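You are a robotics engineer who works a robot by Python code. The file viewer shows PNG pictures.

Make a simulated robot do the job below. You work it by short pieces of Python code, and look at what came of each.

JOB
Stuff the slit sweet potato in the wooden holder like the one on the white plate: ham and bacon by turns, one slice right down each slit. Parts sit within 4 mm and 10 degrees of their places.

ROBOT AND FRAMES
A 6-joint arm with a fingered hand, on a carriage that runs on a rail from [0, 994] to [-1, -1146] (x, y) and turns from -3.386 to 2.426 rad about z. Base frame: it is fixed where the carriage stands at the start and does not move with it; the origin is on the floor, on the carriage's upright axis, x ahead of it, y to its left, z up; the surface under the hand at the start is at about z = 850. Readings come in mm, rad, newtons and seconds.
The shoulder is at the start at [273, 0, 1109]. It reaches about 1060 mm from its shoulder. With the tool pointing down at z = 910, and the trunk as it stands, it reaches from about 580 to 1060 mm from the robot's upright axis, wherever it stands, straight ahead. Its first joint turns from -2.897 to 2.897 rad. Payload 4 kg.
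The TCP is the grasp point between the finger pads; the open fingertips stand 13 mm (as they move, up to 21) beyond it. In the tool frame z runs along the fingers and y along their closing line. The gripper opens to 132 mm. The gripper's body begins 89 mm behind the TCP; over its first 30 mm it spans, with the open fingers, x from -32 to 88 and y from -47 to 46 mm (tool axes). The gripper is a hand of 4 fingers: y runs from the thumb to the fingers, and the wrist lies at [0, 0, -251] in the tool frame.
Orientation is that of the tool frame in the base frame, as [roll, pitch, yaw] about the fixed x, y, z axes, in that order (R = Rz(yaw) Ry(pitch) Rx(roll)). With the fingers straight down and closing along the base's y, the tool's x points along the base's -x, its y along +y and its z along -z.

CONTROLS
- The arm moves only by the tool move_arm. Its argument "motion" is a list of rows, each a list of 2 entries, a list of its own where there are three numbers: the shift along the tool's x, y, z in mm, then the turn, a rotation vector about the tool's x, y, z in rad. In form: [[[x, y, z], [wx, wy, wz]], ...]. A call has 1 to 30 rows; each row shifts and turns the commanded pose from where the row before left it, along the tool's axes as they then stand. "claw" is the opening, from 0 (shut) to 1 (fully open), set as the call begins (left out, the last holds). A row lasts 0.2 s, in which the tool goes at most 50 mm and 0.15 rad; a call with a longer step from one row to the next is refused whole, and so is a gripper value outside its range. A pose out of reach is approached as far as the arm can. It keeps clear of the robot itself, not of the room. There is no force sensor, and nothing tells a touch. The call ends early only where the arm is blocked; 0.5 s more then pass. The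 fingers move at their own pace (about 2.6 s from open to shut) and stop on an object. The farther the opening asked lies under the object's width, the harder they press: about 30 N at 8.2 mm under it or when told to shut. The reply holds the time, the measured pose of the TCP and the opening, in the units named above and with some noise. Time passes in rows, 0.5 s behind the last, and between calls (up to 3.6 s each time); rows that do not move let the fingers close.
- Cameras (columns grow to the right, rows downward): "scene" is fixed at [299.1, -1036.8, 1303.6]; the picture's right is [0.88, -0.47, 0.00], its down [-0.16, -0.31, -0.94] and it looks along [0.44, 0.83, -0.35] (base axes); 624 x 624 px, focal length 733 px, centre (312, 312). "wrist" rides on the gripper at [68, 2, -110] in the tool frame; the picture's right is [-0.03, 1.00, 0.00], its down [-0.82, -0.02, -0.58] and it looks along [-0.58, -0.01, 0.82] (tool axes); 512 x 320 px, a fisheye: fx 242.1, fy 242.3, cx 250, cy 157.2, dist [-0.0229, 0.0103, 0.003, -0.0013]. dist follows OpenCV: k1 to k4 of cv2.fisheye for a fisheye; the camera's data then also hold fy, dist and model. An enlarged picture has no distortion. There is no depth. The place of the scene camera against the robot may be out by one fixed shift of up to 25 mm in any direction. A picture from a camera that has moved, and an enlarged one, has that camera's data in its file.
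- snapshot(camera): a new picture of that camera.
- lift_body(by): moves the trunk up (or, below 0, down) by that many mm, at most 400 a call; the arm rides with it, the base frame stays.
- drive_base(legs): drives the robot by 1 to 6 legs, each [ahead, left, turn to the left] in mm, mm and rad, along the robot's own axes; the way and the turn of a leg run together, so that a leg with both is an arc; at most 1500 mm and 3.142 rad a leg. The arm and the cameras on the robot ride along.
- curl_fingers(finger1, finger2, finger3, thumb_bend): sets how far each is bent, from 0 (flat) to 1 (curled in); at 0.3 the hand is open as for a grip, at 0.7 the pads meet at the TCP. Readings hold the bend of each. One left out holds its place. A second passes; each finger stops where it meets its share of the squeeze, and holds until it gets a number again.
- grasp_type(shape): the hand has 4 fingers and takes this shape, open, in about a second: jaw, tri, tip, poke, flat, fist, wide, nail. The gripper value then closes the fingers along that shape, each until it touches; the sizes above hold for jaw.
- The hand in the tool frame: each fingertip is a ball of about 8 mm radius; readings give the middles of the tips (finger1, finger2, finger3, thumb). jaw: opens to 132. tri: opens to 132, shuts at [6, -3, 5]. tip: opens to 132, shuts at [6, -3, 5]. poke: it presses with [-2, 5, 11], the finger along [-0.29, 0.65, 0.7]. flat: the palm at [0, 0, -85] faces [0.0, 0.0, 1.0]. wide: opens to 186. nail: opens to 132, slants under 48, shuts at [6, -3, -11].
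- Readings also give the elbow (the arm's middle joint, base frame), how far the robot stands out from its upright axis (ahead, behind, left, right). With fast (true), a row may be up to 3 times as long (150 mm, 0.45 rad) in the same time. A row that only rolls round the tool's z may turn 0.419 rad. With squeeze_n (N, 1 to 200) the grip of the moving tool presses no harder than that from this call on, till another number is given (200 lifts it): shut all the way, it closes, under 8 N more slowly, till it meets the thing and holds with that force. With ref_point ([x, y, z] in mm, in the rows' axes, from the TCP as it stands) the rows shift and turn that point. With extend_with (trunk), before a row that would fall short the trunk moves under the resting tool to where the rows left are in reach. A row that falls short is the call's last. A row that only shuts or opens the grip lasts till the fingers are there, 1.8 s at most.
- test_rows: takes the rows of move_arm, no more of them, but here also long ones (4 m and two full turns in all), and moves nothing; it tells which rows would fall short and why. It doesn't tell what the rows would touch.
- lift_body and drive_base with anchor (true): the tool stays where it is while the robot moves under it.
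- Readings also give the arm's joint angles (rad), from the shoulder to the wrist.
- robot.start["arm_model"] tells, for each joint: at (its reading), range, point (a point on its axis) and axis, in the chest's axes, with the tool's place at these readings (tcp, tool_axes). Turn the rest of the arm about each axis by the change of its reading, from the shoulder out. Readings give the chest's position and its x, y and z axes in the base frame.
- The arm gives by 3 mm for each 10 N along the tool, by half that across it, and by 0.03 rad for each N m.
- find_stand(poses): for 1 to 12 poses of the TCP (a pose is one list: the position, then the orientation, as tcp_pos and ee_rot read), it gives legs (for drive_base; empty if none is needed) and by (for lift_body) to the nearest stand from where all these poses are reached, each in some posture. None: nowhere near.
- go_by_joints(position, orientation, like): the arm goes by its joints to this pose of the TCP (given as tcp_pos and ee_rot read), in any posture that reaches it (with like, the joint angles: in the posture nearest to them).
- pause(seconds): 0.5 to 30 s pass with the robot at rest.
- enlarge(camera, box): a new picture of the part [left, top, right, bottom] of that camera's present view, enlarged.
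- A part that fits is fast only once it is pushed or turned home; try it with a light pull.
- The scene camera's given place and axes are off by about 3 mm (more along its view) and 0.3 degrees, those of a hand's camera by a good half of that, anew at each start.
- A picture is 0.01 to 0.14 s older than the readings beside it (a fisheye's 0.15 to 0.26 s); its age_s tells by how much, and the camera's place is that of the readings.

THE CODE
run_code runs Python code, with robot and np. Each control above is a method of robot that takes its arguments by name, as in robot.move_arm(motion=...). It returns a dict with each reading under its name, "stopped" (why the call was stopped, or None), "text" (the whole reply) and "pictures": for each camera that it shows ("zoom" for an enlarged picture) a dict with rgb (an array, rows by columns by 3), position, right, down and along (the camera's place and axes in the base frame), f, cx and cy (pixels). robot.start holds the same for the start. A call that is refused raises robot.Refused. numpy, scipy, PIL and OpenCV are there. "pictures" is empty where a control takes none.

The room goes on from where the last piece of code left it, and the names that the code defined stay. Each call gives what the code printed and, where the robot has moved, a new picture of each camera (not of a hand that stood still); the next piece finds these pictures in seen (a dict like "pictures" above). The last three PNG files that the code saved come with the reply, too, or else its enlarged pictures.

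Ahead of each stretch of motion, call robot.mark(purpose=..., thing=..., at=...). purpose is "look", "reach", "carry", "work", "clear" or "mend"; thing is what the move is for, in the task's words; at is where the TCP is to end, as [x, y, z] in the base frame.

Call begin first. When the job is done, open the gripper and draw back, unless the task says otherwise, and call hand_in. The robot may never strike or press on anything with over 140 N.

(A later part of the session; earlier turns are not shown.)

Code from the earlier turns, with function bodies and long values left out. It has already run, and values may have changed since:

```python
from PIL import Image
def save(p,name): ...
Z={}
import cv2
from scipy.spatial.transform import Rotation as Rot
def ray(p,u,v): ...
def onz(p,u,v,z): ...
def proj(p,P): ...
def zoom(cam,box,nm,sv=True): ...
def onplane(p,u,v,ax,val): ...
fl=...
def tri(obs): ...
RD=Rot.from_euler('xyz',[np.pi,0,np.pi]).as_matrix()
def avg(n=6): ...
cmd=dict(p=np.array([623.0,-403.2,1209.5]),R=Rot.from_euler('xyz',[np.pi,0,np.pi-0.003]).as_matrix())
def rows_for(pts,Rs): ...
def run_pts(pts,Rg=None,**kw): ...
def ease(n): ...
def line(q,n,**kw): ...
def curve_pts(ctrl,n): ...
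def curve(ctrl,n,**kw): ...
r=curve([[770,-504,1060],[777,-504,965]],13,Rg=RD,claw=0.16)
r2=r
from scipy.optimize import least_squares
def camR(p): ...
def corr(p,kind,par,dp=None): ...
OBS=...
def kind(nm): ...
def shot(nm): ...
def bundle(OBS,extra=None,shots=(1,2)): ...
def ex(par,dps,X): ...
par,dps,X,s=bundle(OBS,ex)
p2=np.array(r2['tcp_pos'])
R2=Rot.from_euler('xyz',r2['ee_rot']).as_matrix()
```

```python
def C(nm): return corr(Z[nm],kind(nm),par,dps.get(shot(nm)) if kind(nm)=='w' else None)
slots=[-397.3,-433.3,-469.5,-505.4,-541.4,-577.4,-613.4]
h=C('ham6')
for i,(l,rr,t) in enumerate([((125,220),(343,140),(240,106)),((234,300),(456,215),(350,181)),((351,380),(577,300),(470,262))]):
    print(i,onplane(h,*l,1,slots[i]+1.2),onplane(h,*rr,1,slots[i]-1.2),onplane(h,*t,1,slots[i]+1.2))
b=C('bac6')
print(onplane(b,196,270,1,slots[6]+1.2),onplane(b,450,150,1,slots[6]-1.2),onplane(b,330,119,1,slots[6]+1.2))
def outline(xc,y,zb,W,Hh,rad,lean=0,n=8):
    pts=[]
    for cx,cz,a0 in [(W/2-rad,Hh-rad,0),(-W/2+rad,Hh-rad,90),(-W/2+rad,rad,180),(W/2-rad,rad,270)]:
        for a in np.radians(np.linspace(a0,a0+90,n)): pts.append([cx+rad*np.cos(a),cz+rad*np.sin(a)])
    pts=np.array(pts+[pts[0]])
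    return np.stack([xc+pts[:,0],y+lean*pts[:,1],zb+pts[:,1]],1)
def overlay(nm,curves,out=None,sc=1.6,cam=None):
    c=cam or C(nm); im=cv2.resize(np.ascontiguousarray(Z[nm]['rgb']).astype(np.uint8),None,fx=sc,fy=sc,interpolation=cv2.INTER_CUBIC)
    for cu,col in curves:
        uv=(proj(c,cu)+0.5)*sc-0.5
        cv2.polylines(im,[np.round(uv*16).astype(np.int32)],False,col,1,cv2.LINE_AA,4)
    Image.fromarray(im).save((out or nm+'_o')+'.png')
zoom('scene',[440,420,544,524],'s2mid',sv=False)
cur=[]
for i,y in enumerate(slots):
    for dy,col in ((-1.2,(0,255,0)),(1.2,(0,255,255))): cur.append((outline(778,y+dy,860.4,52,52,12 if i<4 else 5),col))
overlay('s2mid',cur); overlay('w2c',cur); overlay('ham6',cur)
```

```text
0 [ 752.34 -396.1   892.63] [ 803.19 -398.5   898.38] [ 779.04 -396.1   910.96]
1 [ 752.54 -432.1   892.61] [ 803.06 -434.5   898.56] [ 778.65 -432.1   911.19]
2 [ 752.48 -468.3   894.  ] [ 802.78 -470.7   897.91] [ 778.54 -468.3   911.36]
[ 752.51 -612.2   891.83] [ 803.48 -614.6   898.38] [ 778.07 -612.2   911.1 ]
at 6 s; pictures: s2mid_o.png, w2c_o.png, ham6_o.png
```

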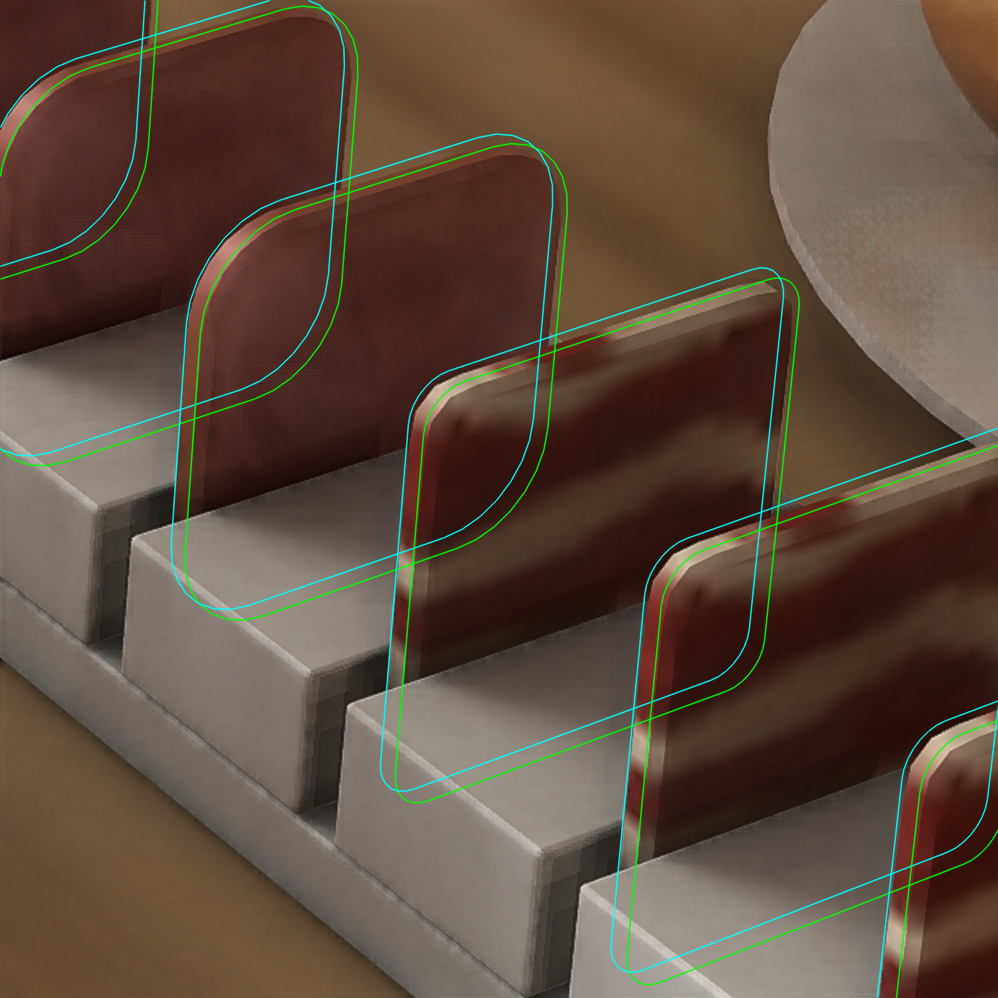

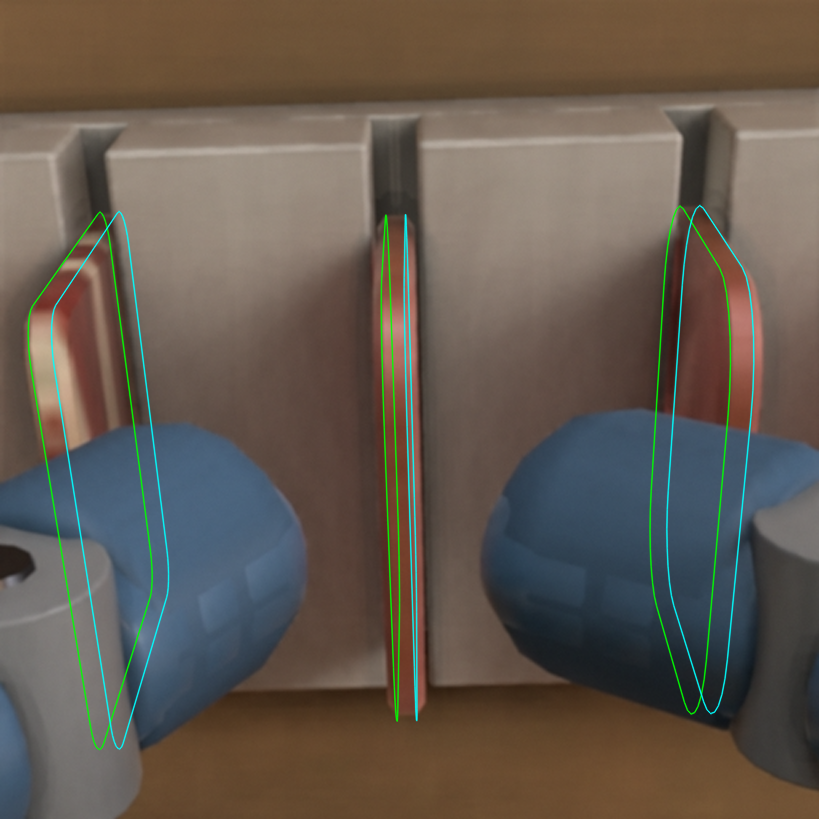

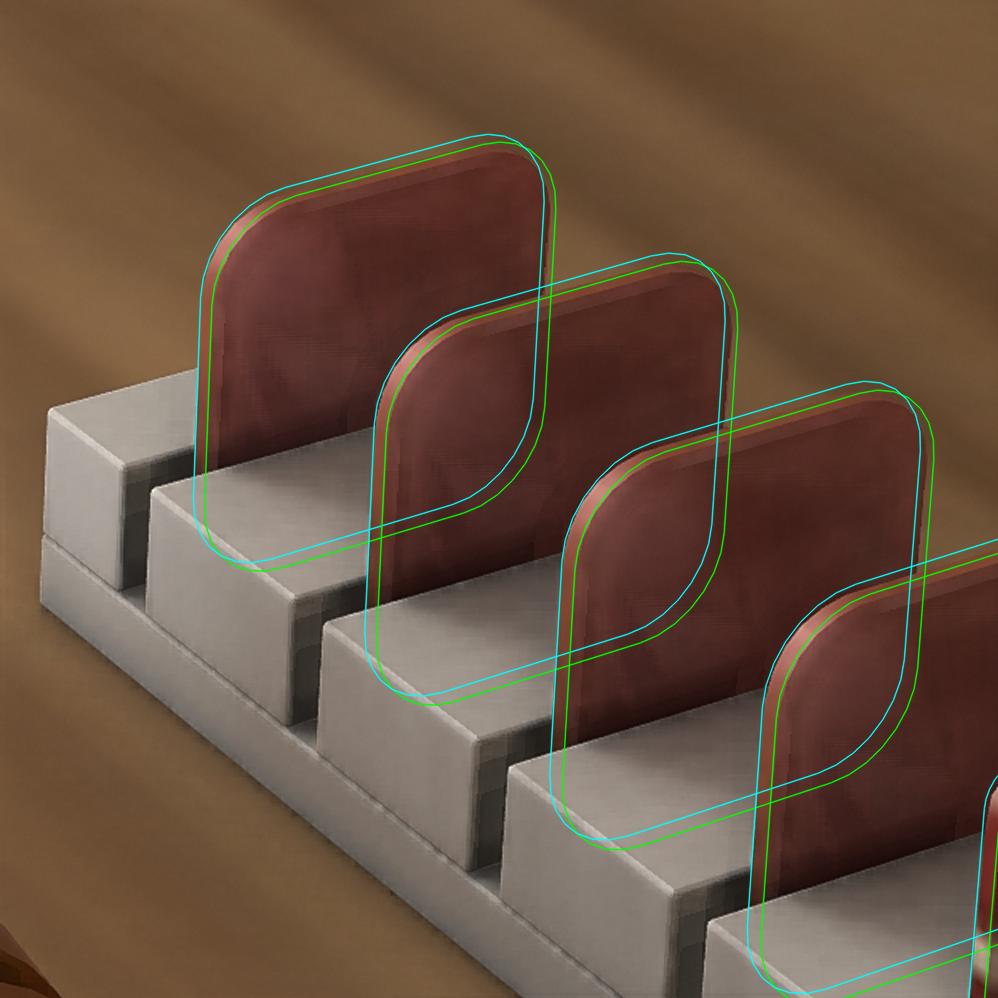

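```python
def prof(nm,v,u0,u1,ch=None):
    im=np.asarray(Z[nm]['rgb']).astype(float); a=im[v-2:v+3,u0:u1].mean(0)
    return a
def edges(nm,v,u0,u1,k=2,fn=lambda a:a[:,0]-a[:,2]):
    a=fn(prof(nm,v,u0,u1)); g=np.gradient(a); out=[]
    for sgn in (1,-1):
        i=np.argmax(sgn*g); lo=max(i-3,0); ww=np.clip(sgn*g[lo:i+4],0,None); out.append(u0+(np.arange(lo,lo+len(ww))*ww).sum()/ww.sum())
    return out
c=C('w2c')
def tcp_of(pic): return pic['position']-np.array([-68.2,2.0,110.4])
print('tcp',tcp_of(Z['w2c']))
for v in (345,352,360):
    e1=edges('w2c',v,170,215); e2=edges('w2c',v,280,325); print(v,e1,e2)
a=onz(c,191.5,355,960.8); bb=onz(c,301.5,350,960.8); print(a,bb,(a+bb)/2)
cF=C('w2F'); a=onz(cF,221,342,960.8); bb=onz(cF,270,340,960.8); print(a,bb,(a+bb)/2)
for v in (260,300,350,400):
    e=edges('w2c',v,225,280,fn=lambda a:(a[:,0]-a[:,1])); print(v,e,onz(c,e[0],v,910),onz(c,e[1],v,910))
```

```text
tcp [ 776.  -503.7  965.8]
345 [np.float64(190.81702898550725), np.float64(208.33333333333334)] [np.float64(323.57142857142856), np.float64(300.42622950819674)]
352 [np.float64(191.0609523809524), np.float64(207.0)] [np.float64(280.25), np.float64(300.5402985074627)]
360 [np.float64(191.44017094017096), np.float64(209.375)] [np.float64(287.77777777777777), np.float64(301.2006688963211)]
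[ 758.43 -511.65  960.8 ] [ 758.15 -497.93  960.8 ] [ 758.29 -504.79  960.8 ]
[ 796.74 -508.71  960.8 ] [ 796.48 -497.99  960.8 ] [ 796.61 -503.35  960.8 ]
260 [np.float64(234.3228346456693), np.float64(261.6351118760757)] [ 763.66 -507.52  910.  ] [ 763.79 -502.9   910.  ]
300 [np.float64(236.21428571428572), np.float64(262.7142857142857)] [ 770.67 -507.48  910.  ] [ 770.8  -502.89  910.  ]
350 [np.float64(238.16810344827587), np.float64(263.9203036053131)] [ 779.93 -507.51  910.  ] [ 780.05 -502.9   910.  ]
400 [np.float64(240.30672268907563), np.float64(264.78439425051334)] [ 789.78 -507.5   910.  ] [ 789.91 -502.97  910.  ]
at 6 s; pictures: none, as the robot has not moved
```

```python
def ball(cam,Cn,rad,n=48):
    d=Cn-cam['position']; d/=np.linalg.norm(d); a=np.cross(d,[0,1,0.2]); a/=np.linalg.norm(a); b_=np.cross(d,a)
    t=np.linspace(0,2*np.pi,n); return Cn+rad*(np.cos(t)[:,None]*a+np.sin(t)[:,None]*b_)
T2=tcp_of(Z['w2c'])
tips=[T2+R2@np.array(t) for t in [[18,18,5],[-18,18,5],[-18,-18,5],[18,-18,5]]]
for nm in ('s2hand','w2F'):
    overlay(nm,[(ball(C(nm),t,8),(0,255,0)) for t in tips])
```

```text
at 6 s; pictures: s2hand_o.png, w2F_o.png
```

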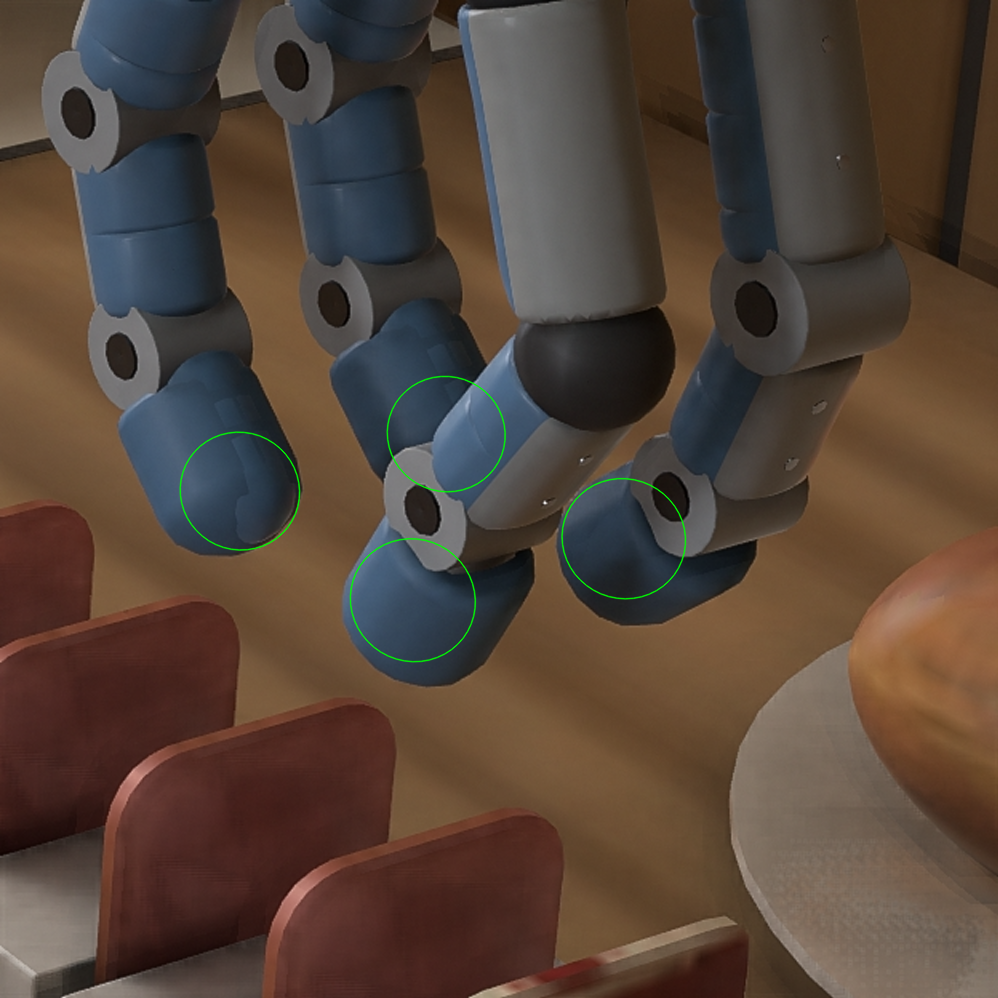

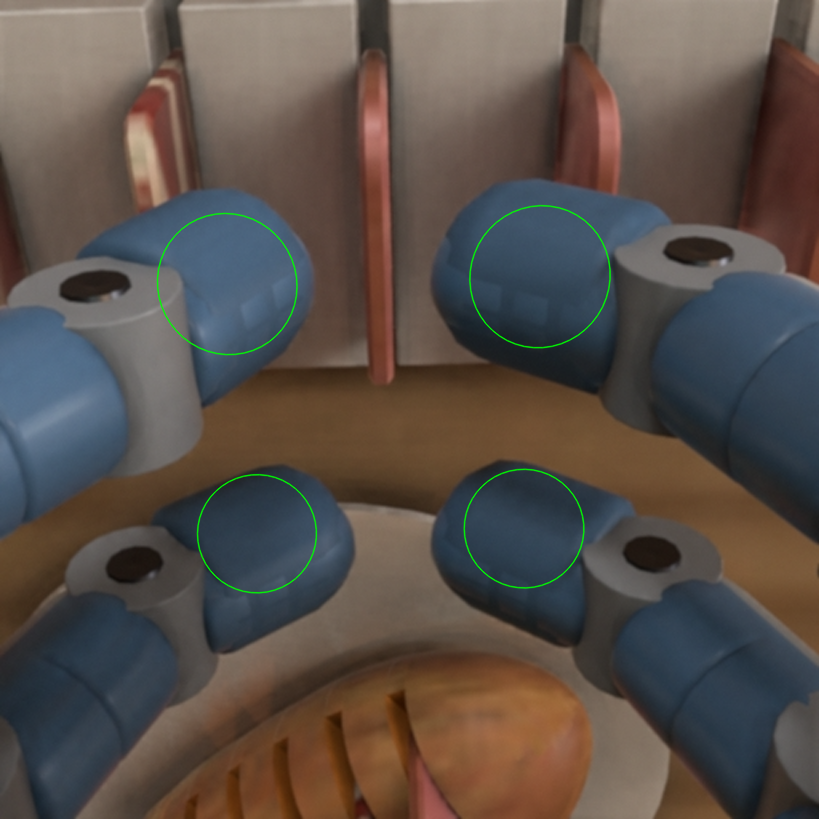

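```python
OFF=np.array([-1.0,0.3,0.8])   # actual - commanded
RC=Rot.from_rotvec([0,0,0.0026]).as_matrix()@RD
robot.mark(purpose='reach',thing='ham slice in the rack',at=[777.8,-505,912])
r=line(np.array([777.8,-505.0,912.0])-OFF,6,Rg=RC,claw=0.135)
def look(tag,wb=[195,55,305,165],sb=None):
    a=zoom('wrist',wb,'w'+tag); print('tcp(cam)',tcp_of(a))
    if sb is not None: zoom('scene',sb,'s'+tag)
look('3c',sb=[425,385,545,505])
```

```text
t 7.1 cmd [ 778.8 -505.3  911.2] tcp [778.4, -506.7, 911.8] rot err mrad [ 0.59 -0.   -2.59] w 16.9 stopped None
tcp(cam) [ 778.  -505.7  910.8]
at 7 s; pictures: scene, wrist, w3c.png, s3c.png
```

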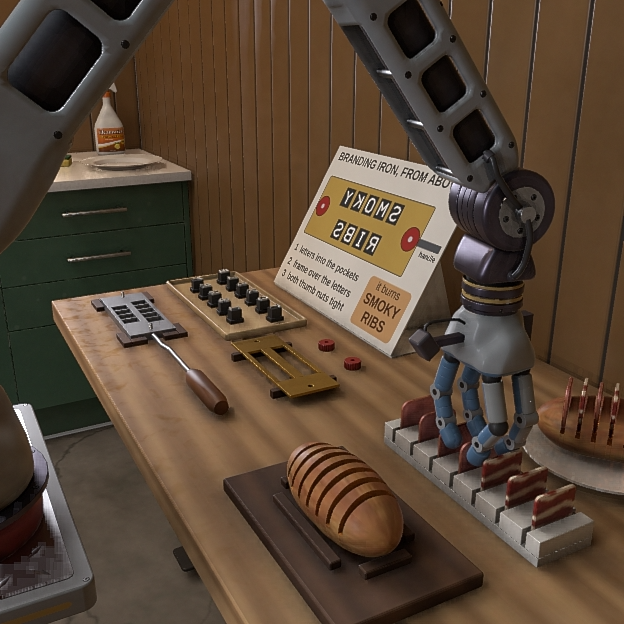

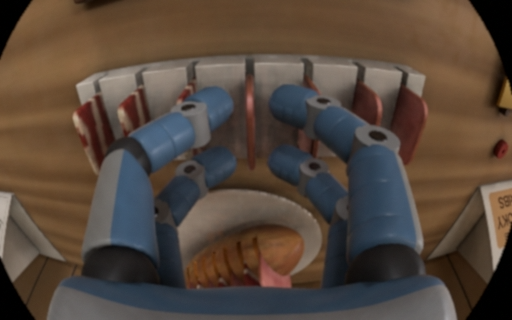

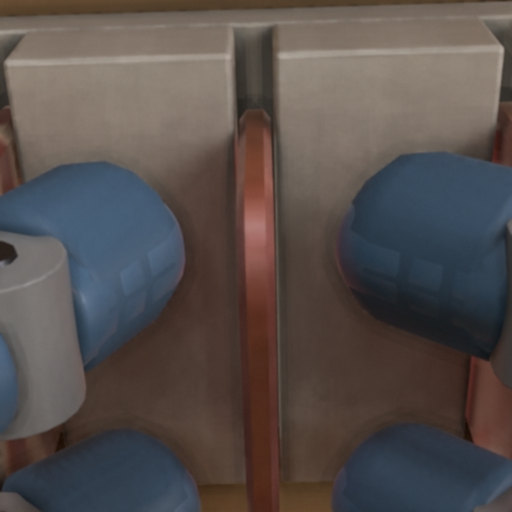

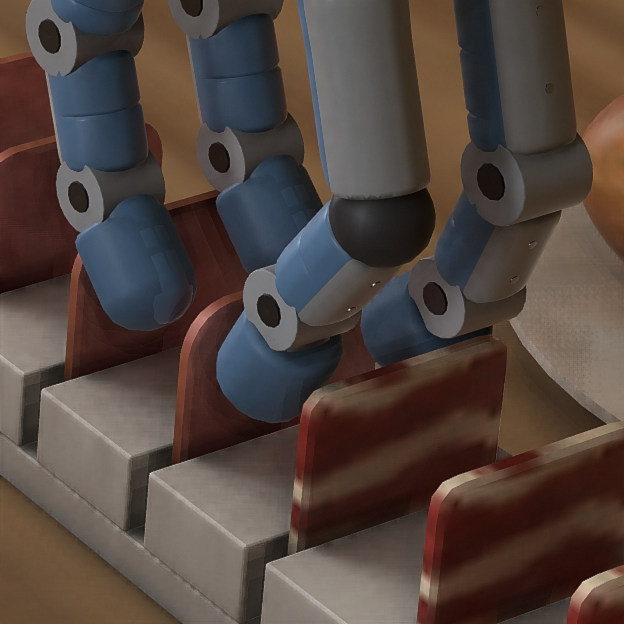

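```python
print(r['text'])
print({a:b for a,b in Z['w3c'].items() if a!='rgb'})
zoom('wrist',[170,75,340,200],'w3F')
T3=tcp_of(Z['w3F'])
tips=[T3+R2@np.array(t) for t in r['fingertips']]
for nm in ('s3c','w3F'):
    overlay(nm,[(ball(C(nm),t,8),(0,255,0)) for t in tips]+[(outline(777.8,-505.2+dy,860.4,50.5,51,12),(0,255,255)) for dy in (-1.2,1.2)])
```

```text
time: 7.1
tcp_pos: [778.4, -506.7, 911.8]
ee_rot: [3.141, 0.0, 3.139]
gripper_width: 16.9
shape: jaw
bend: [0.65, 0.65, 0.65, 0.65]
fingertips: [[18.6, 16.8, 4.2], [-17.7, 17.0, 4.9], [-18.3, -17.1, 5.2], [17.5, -16.8, 6.4]]
joint angles: [0.199, 0.572, 0.0, 1.943, 0.0, 0.627, -1.77]
elbow: [532.2, -455.3, 1443.5]
joints allow a turn about the tool's z of: [4.712, -1.222]
trunk travel left (down, up): [-425.0, 203.0]
robot x, y, heading: [-2.6, -401.7, -0.003]
stands out: [836.0, 300.0, 1626.0, 975.0]
chest position: [272.2, -402.1, 1109.5]
chest axes: [[1.0, -0.0032, 0.0], [0.0032, 1.0, 0.0], [0.0, 0.0, 1.0]]
{'position': array([ 709.8, -503.7, 1021.2]), 'right': array([0.03, 1.  , 0.  ]), 'down': array([ 0.82, -0.02,  0.58]), 'along': array([ 0.58, -0.02, -0.82]), 'f': 1034.4, 'cx': 255.8, 'cy': 476.5, 'age_s': 0.208}
at 7 s; pictures: w3F.png, s3c_o.png, w3F_o.png
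```

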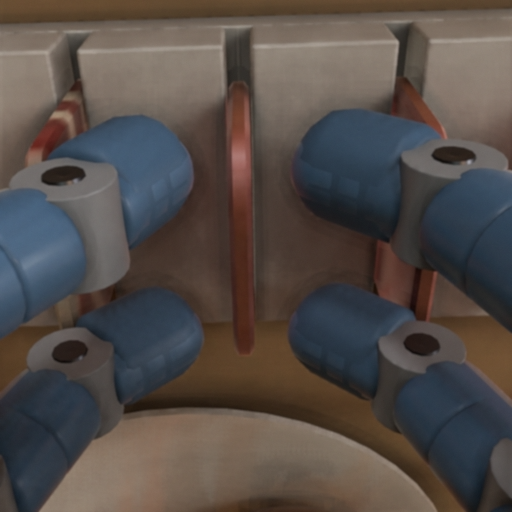

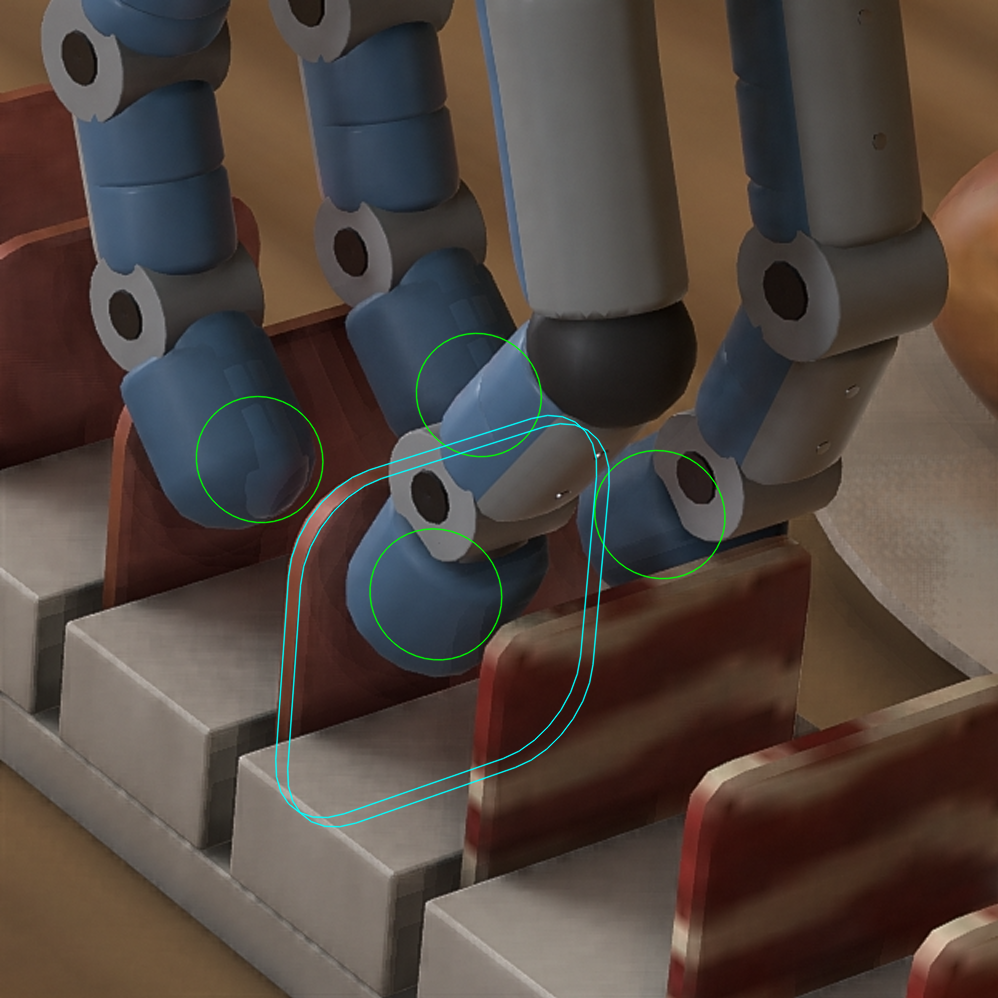

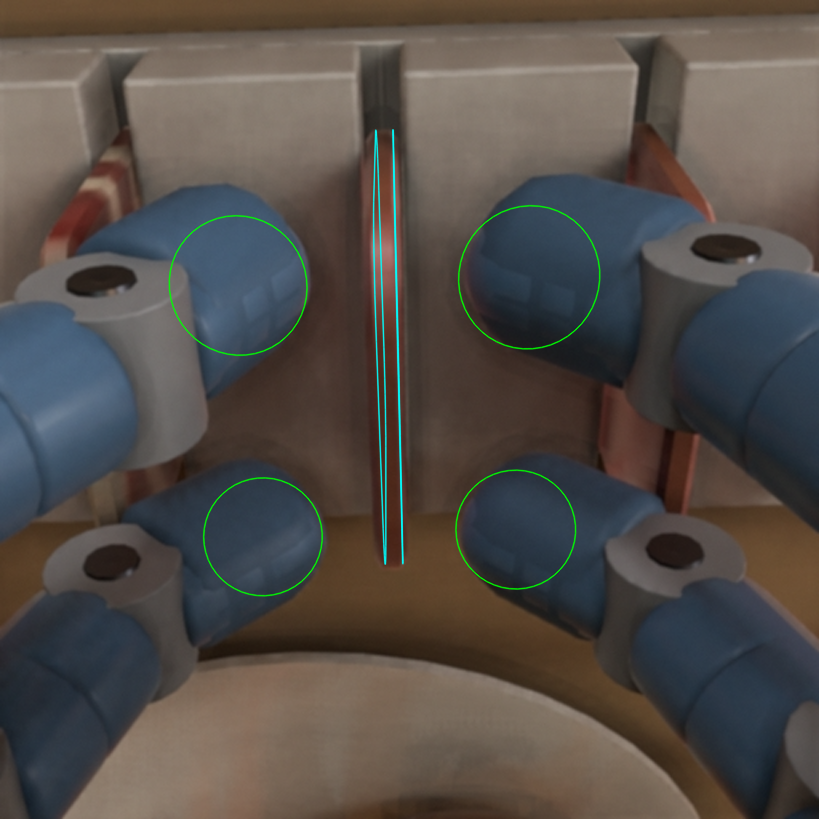

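```python
def hold(n,**kw):
    r=robot.move_arm(motion=[[[0,0,0],[0,0,0]]]*n,**kw)
    print('t',r['time'],'tcp',r['tcp_pos'],'w',r['gripper_width'],'tips',r['fingertips'],r['stopped']); return r
r=hold(1,claw=0.0,squeeze_n=12)
print(r['text'])
look('4F',wb=[170,60,340,200],sb=[425,385,545,505])
```

```text
t 9.1 tcp [778.4, -506.4, 911.9] w 0.0 tips [[17.8, 9.0, 5.0], [-17.8, 7.7, 4.8], [-18.0, -6.9, 4.5], [18.5, -6.8, 4.6]] None
time: 9.1
tcp_pos: [778.4, -506.4, 911.9]
ee_rot: [3.141, -0.002, 3.14]
gripper_width: 0.0
shape: jaw
bend: [0.7, 0.7, 0.71, 0.7]
fingertips: [[17.8, 9.0, 5.0], [-17.8, 7.7, 4.8], [-18.0, -6.9, 4.5], [18.5, -6.8, 4.6]]
joint angles: [0.197, 0.572, 0.0, 1.941, -0.002, 0.628, -1.768]
elbow: [532.2, -455.3, 1443.5]
joints allow a turn about the tool's z of: [4.712, -1.222]
trunk travel left (down, up): [-425.0, 203.0]
robot x, y, heading: [-2.6, -401.7, -0.003]
stands out: [836.0, 300.0, 1626.0, 975.0]
chest position: [272.2, -402.1, 1109.6]
chest axes: [[1.0, -0.0033, 0.0], [0.0033, 1.0, 0.0], [0.0, 0.0, 1.0]]
tcp(cam) [ 778.1 -505.4  910.9]
at 9 s; pictures: scene, wrist, w4F.png, s4F.png
```

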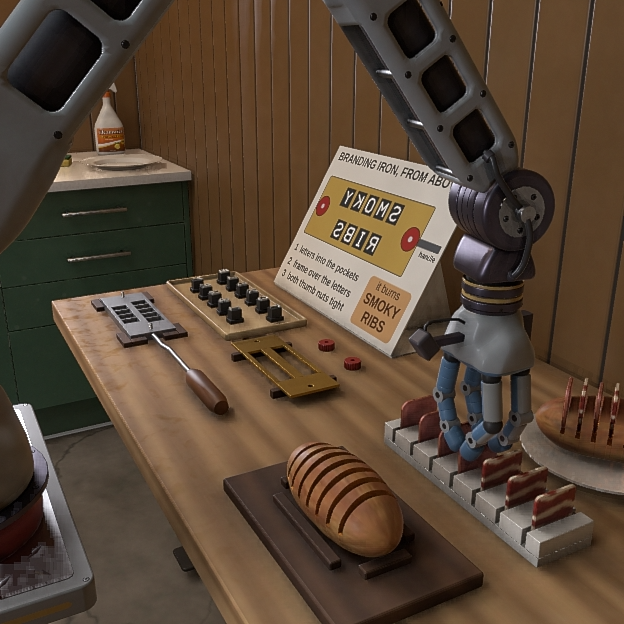

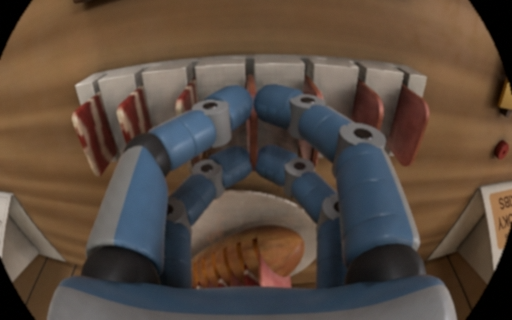

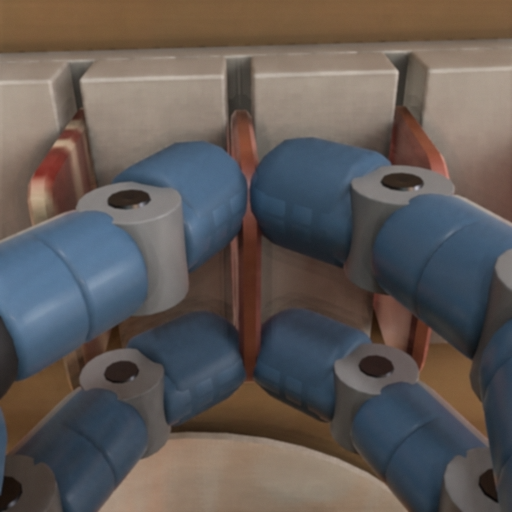

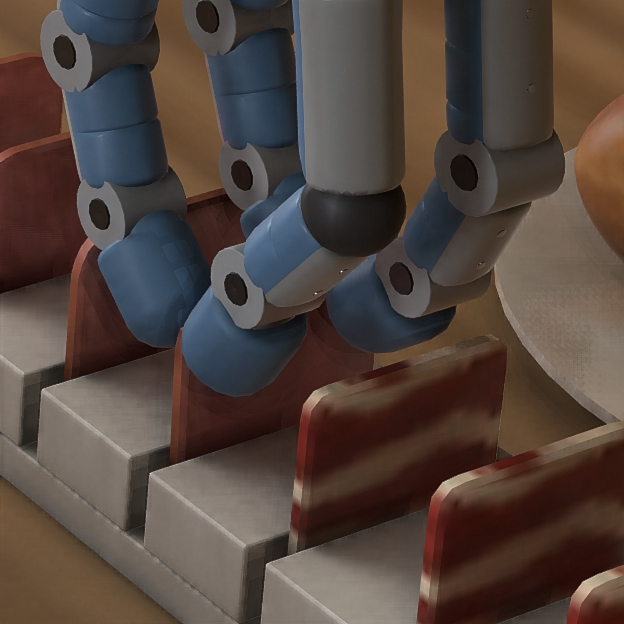

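```python
for k in ('f1','f2','f3','th'): OBS.pop(k)
OBS.update({'f1':[('s3c',78,196),('w3F',454,155)],'th':[('s3c',268,309),('w3F',63,175)],'f2':[('s3c',219,157),('w3F',422,344)],'f3':[('s3c',435,299),('w3F',70,351)]})
OBS['B7']+= [('w3c',275,54)]; OBS['B8']+=[('w3c',233,56)]; OBS['B6']+=[('w3c',502,48)]
par,dps,X,s=bundle(OBS,ex,shots=(1,2,3))
print(par[:3],par[3:6]*1000,par[6:9],par[9:]*1000); print(dps)
for k in X: print(k,X[k], R2.T@(X[k]-T3) if k in('f1','f2','f3','th') else '')
P=C('pot6')
for z in (886,890,894):
    print(z)
    for a,bb in fl: print(onz(P,*a,z),onz(P,*bb,z))
w=C('w1pot')
for uv in [(97,258),(459,262),(290,174),(290,361)]: print(uv,onz(w,*uv,897))
for uv in [(146,158),(401,150),(401,178),(415,354),(455,200),(461,308)]: print(uv,onz(w,*uv,874))
```

```text
cost 18.3131699110142 136 90
[ 0.66 12.18  3.81] [0.92 1.35 0.96] [-0.09 -0.02  0.02] [-1.64 -0.01  0.05]
{1: array([ 0.05,  0.02,  0.  ,  0.  , -0.  , -0.  ]), 2: array([ 0.51, -0.25,  0.19, -0.  , -0.  ,  0.  ]), 3: array([-0.55,  0.22, -0.19,  0.  ,  0.  ,  0.  ])}
A0 [ 743.11 -632.48  878.3 ] 
A0b [ 743.05 -632.72  850.58] 
A1 [ 743.03 -615.81  878.09] 
A2 [ 742.91 -609.64  878.37] 
A3 [ 742.94 -579.9   878.03] 
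B0 [ 742.99 -377.    878.07] 
B0b [ 743.09 -375.92  850.36] 
B1 [ 742.96 -393.54  878.39] 
B2 [ 743.09 -399.82  878.44] 
B3 [ 742.89 -429.4   878.33] 
B4 [ 742.85 -436.    878.31] 
B5 [ 742.8  -466.06  878.56] 
B6 [ 742.77 -472.24  878.46] 
B7 [ 742.66 -501.91  878.33] 
B8 [ 742.85 -507.63  878.08] 
board [ 680.88 -628.94  866.28] 
f1 [ 749.45 -471.35  922.13] [ 28.64  34.28 -11.31]
th [ 749.1 -531.3  926.6] [ 28.84 -25.66 -15.81]
f2 [ 786.55 -471.41  921.9 ] [ -8.46  34.32 -11.08]
f3 [ 786.23 -537.75  921.96] [ -8.31 -32.02 -11.18]
886
[ 582.09 -542.97  886.  ] [ 583.94 -547.11  886.  ]
[ 579.08 -525.23  886.  ] [ 580.52 -529.61  886.  ]
[ 577.55 -507.64  886.  ] [ 578.54 -511.57  886.  ]
[ 576.33 -490.22  886.  ] [ 577.03 -494.49  886.  ]
[ 576.58 -472.9   886.  ] [ 576.79 -477.07  886.  ]
[ 578.19 -455.59  886.  ] [ 578.2  -459.06  886.  ]
[ 582.82 -438.31  886.  ] [ 582.11 -441.55  886.  ]
890
[ 579.41 -547.54  890.  ] [ 581.25 -551.64  890.  ]
[ 576.43 -529.97  890.  ] [ 577.86 -534.31  890.  ]
[ 574.92 -512.54  890.  ] [ 575.89 -516.44  890.  ]
[ 573.71 -495.29  890.  ] [ 574.4  -499.53  890.  ]
[ 573.95 -478.14  890.  ] [ 574.16 -482.27  890.  ]
[ 575.55 -460.99  890.  ] [ 575.55 -464.42  890.  ]
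[ 580.13 -443.88  890.  ] [ 579.43 -447.09  890.  ]
894
[ 576.73 -552.11  894.  ] [ 578.55 -556.17  894.  ]
[ 573.78 -534.71  894.  ] [ 575.19 -539.01  894.  ]
[ 572.28 -517.45  894.  ] [ 573.25 -521.31  894.  ]
[ 571.08 -500.36  894.  ] [ 571.77 -504.56  894.  ]
[ 571.32 -483.37  894.  ] [ 571.53 -487.47  894.  ]
[ 572.91 -466.39  894.  ] [ 572.91 -469.79  894.  ]
[ 577.45 -449.44  894.  ] [ 576.75 -452.62  894.  ]
(97, 258) [ 601.27 -590.21  897.  ]
(459, 262) [ 607.92 -419.2   897.  ]
(290, 174) [ 570.73 -493.07  897.  ]
(290, 361) [ 649.89 -507.18  897.  ]
(146, 158) [ 563.33 -564.34  874.  ]
(401, 150) [ 563.71 -444.68  874.  ]
(401, 178) [ 574.66 -445.74  874.  ]
(415, 354) [ 653.43 -445.87  874.  ]
(455, 200) [ 584.29 -420.65  874.  ]
(461, 308) [ 631.79 -420.25  874.  ]
at 9 s; pictures: none, as the robot has not moved
```

```python
rim4=[(134,360),(140,320),(160,262),(200,205),(250,160),(300,133),(350,124),(400,128),(440,142)]
for uv in rim4: print(uv,onplane(P,*uv,1,-501.8))
rim7=[(302,505),(310,450),(340,390),(390,335),(450,298),(510,286),(560,293),(600,325)]
for uv in rim7: print(uv,onplane(P,*uv,1,-552.8))
pot=dict(x=608.3,y=-505.0,zc=901,a=38.5,b=86,c=35,zf=896,pitch=17.0)
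def rim(k,side,pot=pot,n=40):
    yk=pot['y']+(3-k)*pot['pitch']; pts=[]
    for t in np.linspace(-0.3,np.pi+0.3,n):
        y=yk+side*3
        for _ in range(2):
            s_=np.sqrt(1-((y-pot['y'])/pot['b'])**2); z=pot['zc']+pot['c']*s_*np.sin(t); y=yk+side*(2.4+1.1*(z-pot['zf'])/40)
        if z>=pot['zf']: pts.append([pot['x']+pot['a']*s_*np.cos(t),y,z])
    return np.array(pts)
cur=[(rim(k,sd),(0,255,0) if sd>0 else (0,255,255)) for k in range(7) for sd in (1,-1)]
overlay('pot6',cur); overlay('w1pot',cur)
```

```text
(134, 360) [ 570.35 -501.8   896.21]
(140, 320) [ 571.62 -501.8   904.36]
(160, 262) [ 575.76 -501.8   915.37]
(200, 205) [ 583.99 -501.8   924.86]
(250, 160) [ 594.32 -501.8   931.22]
(300, 133) [ 604.77 -501.8   933.83]
(350, 124) [ 615.4  -501.8   932.64]
(400, 128) [ 626.25 -501.8   928.64]
(440, 142) [ 635.13 -501.8   923.04]
(302, 505) [ 576.31 -552.8   896.26]
(310, 450) [ 577.75 -552.8   907.02]
(340, 390) [ 583.53 -552.8   917.23]
(390, 335) [ 593.32 -552.8   925.1 ]
(450, 298) [ 605.3  -552.8   928.71]
(510, 286) [ 617.61 -552.8   927.23]
(560, 293) [ 628.18 -552.8   922.44]
(600, 325) [ 637.04 -552.8   912.98]
at 9 s; pictures: pot6_o.png, w1pot_o.png
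```

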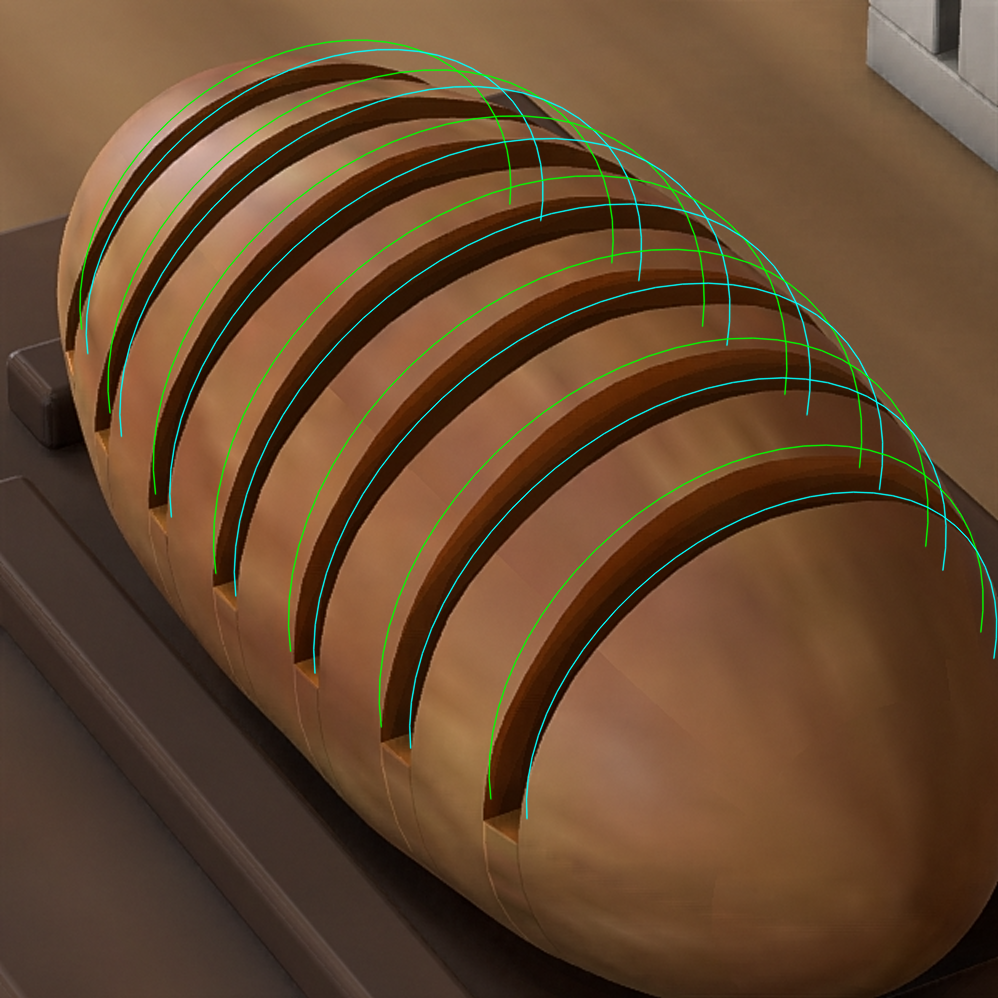

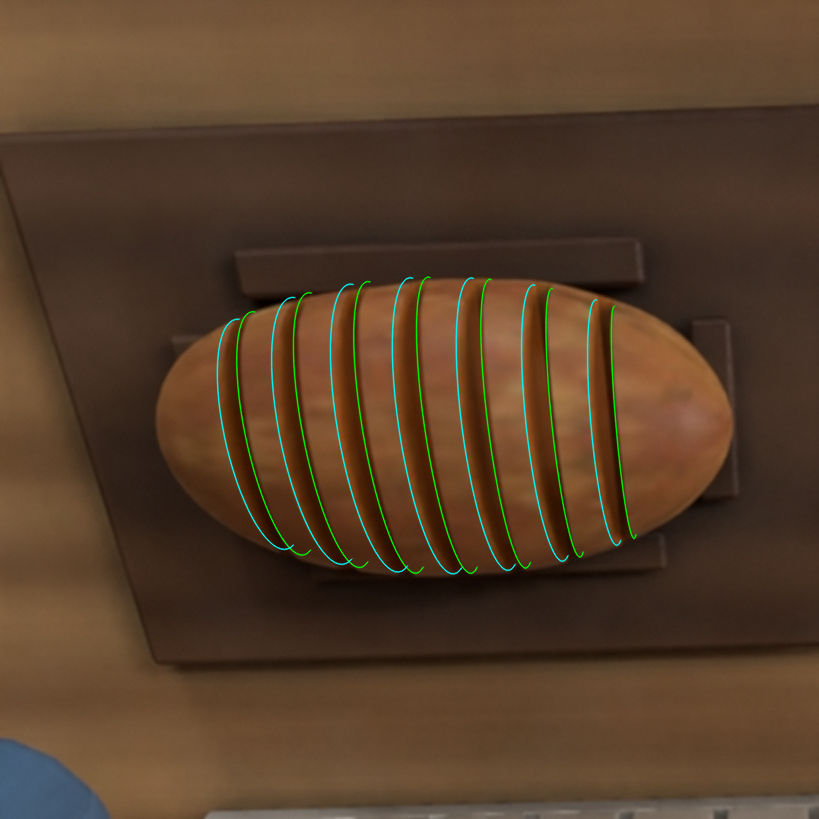

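```python
def path_pts(way,n,rad=30):
    W=[cmd['p']]+[np.array(w_,float) for w_ in way]; pts=[W[0]]
    for i in range(1,len(W)-1):
        a,b_,c_=W[i-1],W[i],W[i+1]; rr=rad[i-1] if hasattr(rad,'__len__') else rad
        la,lc=np.linalg.norm(a-b_),np.linalg.norm(c_-b_)
        ra=min(rr,la*(0.95 if i==1 else 0.5)); rc=min(rr*1.5,lc*(0.95 if i==len(W)-2 else 0.5))
        p0=b_+(a-b_)*ra/la; p1=b_+(c_-b_)*rc/lc
        for t in np.linspace(0,1,30): pts.append((1-t)**2*p0+2*t*(1-t)*b_+t*t*p1)
    pts.append(W[-1]); B=np.array(pts); s=np.r_[0,np.cumsum(np.linalg.norm(np.diff(B,axis=0),axis=1))]
    return [np.array([np.interp(e*s[-1],s,B[:,k]) for k in range(3)]) for e in ease(n)]
OFF=np.array([-0.7,-0.2,0.1])
tgt=np.array([608.3,-454,990])
pts=path_pts([[cmd['p'][0],cmd['p'][1],1003],np.array([640,-462,1003]),tgt-OFF],15,rad=[50,25])
print(np.array(pts))
robot.mark(purpose='carry',thing='ham slice to the first slit',at=[608.3,-454,947])
r=run_pts(pts); print(r['text'])
look('5F',wb=[170,0,340,170],sb=[265,375,385,495])
```

```text
[[ 778.8  -505.3   913.92]
 [ 778.8  -505.3   921.95]
 [ 778.8  -505.3   934.94]
 [ 778.8  -505.3   952.34]
 [ 775.29 -504.21  972.89]
 [ 760.96 -499.73  990.83]
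 [ 738.54 -492.74 1000.15]
 [ 713.9  -485.05 1002.94]
 [ 689.63 -477.48 1003.  ]
 [ 666.96 -470.41 1003.  ]
 [ 646.92 -464.32 1001.55]
 [ 630.61 -459.66  997.78]
 [ 618.68 -456.38  993.79]
 [ 611.43 -454.44  990.92]
 [ 609.   -453.8   989.9 ]]
t 12.6 cmd [ 609.  -453.8  989.9] tcp [608.4, -452.4, 990.8] rot err mrad [ 0.59 -0.   -2.59] w 0.0 stopped None
time: 12.6
tcp_pos: [608.4, -452.4, 990.8]
ee_rot: [3.141, 0.0, 3.139]
gripper_width: 0.0
shape: jaw
bend: [0.7, 0.7, 0.71, 0.7]
fingertips: [[17.8, 9.0, 5.0], [-17.8, 7.7, 4.8], [-18.0, -6.9, 4.5], [18.5, -6.8, 4.6]]
joint angles: [0.145, 0.119, 0.0, 2.407, 0.0, 0.614, -1.716]
elbow: [362.0, -414.8, 1525.0]
joints allow a turn about the tool's z of: [4.712, -1.222]
trunk travel left (down, up): [-425.0, 203.0]
robot x, y, heading: [-2.6, -401.7, -0.003]
stands out: [665.0, 300.0, 1626.0, 975.0]
chest position: [272.2, -402.1, 1109.6]
chest axes: [[1.0, -0.0032, 0.0], [0.0032, 1.0, 0.0], [0.0, 0.0, 1.0]]
tcp(cam) [ 608.  -452.   989.1]
at 13 s; pictures: scene, wrist, w5F.png, s5F.png
```

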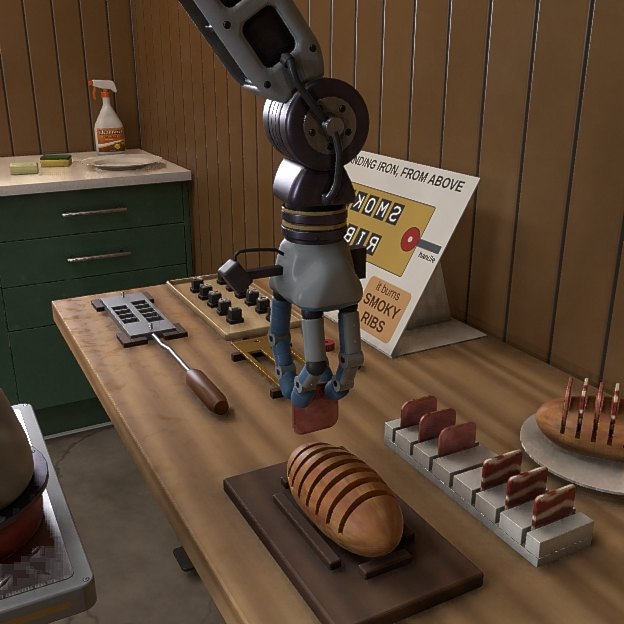

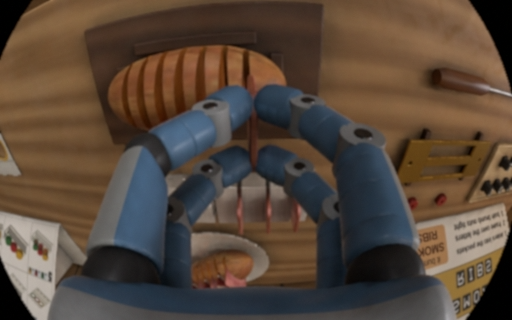

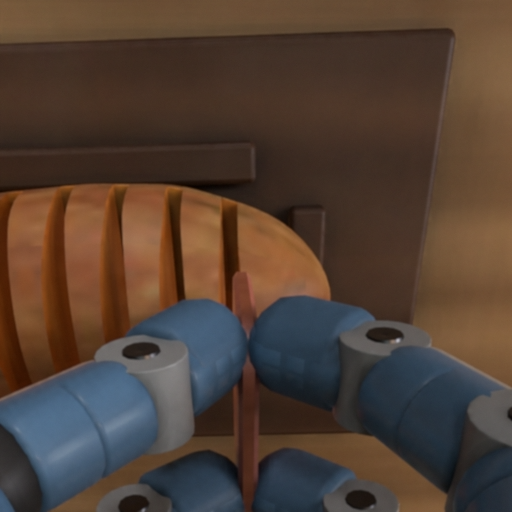

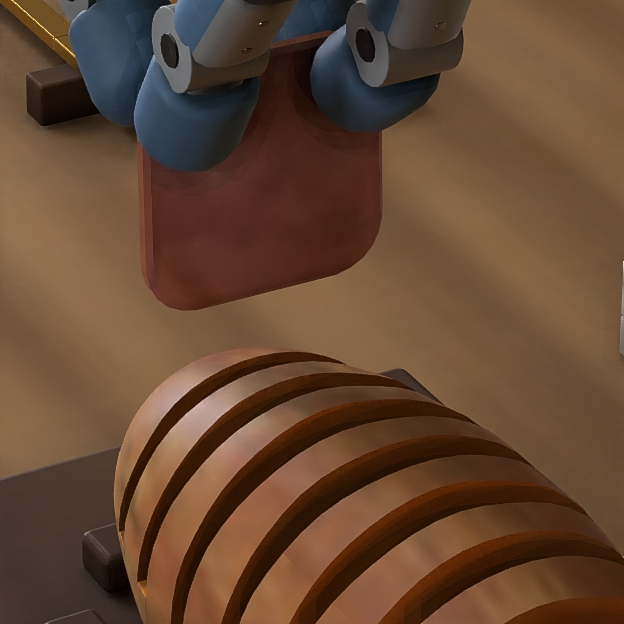

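```python
zoom('wrist',[210,35,295,120],'w5c')
zoom('wrist',[100,20,300,150],'w5p')
zoom('wrist',[210,95,295,180],'w5d')
print(Z['w5c']['position'],Z['w5c']['right']*1000,Z['w5c']['along']*1000)
```

```text
[ 539.8 -450.  1099.5] [ 27.7 999.6  -1. ] [ 578.6  -16.8 -815.4]
at 13 s; pictures: w5c.png, w5p.png, w5d.png
```

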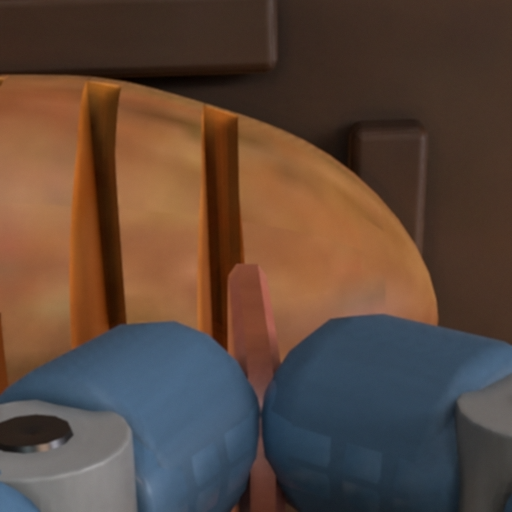

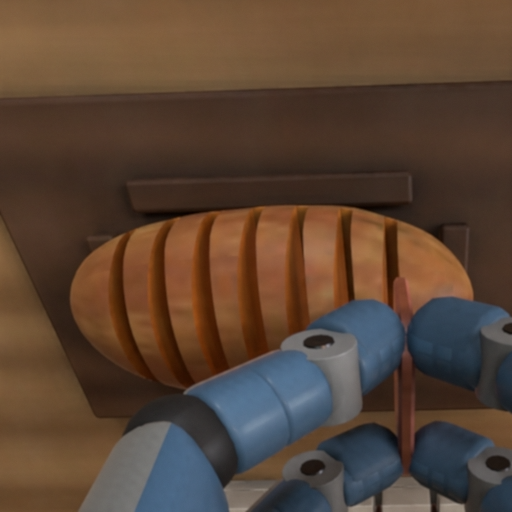

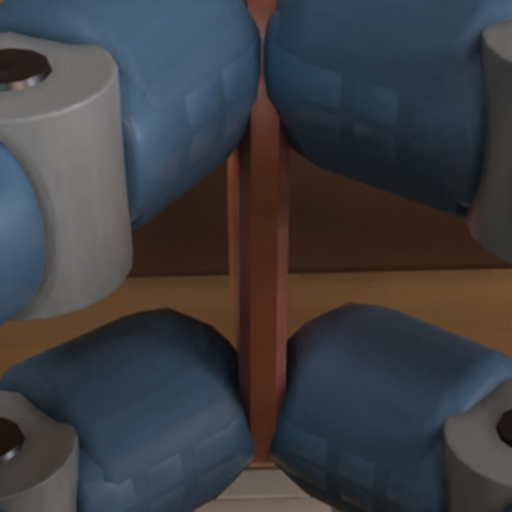

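```python
c=C('w5c'); d=C('w5d'); wp=C('w5p'); T5=tcp_of(Z['w5c'])
print('slit1',tri([(c,205,107),(P,*fl[6][1])]),tri([(c,238,117),(P,*fl[6][0])]))
print('slit2',tri([(c,87,83),(P,*fl[5][1])]),tri([(c,120,87),(P,*fl[5][0])]))
for uv in [(205,107),(238,117),(87,83),(120,87)]: print(uv,onz(c,*uv,896))
for uv in [(198,250),(243,250),(71,280),(124,280)]: print(uv,onz(c,*uv,922))
print('slice low corner',onplane(c,246,268,0,584.3),onplane(c,228,300,0,583),onplane(c,273,300,0,583))
print('slice top',onz(d,239,250,989),onz(d,287,250,989),onz(d,263,250,989.5), onz(d,262,450,988))
print(T5)
cur=[(outline(608,-451.6+dy,938.6,50.5,51,12),(0,255,255)) for dy in (-1.2,1.2)]
pot.update(zc=899.5,c=34.2,a=38.3)
cur+=[(rim(k,sd),(0,255,0)) for k in range(7) for sd in (1,-1)]
overlay('s5F',cur); overlay('w5p',cur); overlay('w5c',cur)
```

```text
slit1 (array([ 574.97, -456.59,  896.86]), [0.13, 0.13]) (array([ 576.59, -451.72,  895.62]), [0.23, 0.23])
slit2 (array([ 571.2, -473.7,  896.9]), [0.2, 0.2]) (array([ 571.95, -468.98,  895.9 ]), [0.28, 0.28])
(205, 107) [ 575.24 -456.66  896.  ]
(238, 117) [ 576.74 -451.79  896.  ]
(87, 83) [ 571.53 -473.87  896.  ]
(120, 87) [ 572.2  -469.06  896.  ]
(198, 250) [ 588.75 -457.59  922.  ]
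(243, 250) [ 588.92 -451.38  922.  ]
(71, 280) [ 592.35 -475.55  922.  ]
(124, 280) [ 592.56 -468.13  922.  ]
slice low corner [ 584.3  -450.9   946.34] [ 583.   -452.86  962.43] [ 583.   -447.96  962.86]
slice top [ 604.46 -452.13  989.  ] [ 604.58 -447.78  989.  ] [ 604.23 -449.96  989.5 ] [ 628.43 -450.49  988.  ]
[ 608.  -452.   989.1]
at 13 s; pictures: s5F_o.png, w5p_o.png, w5c_o.png
```

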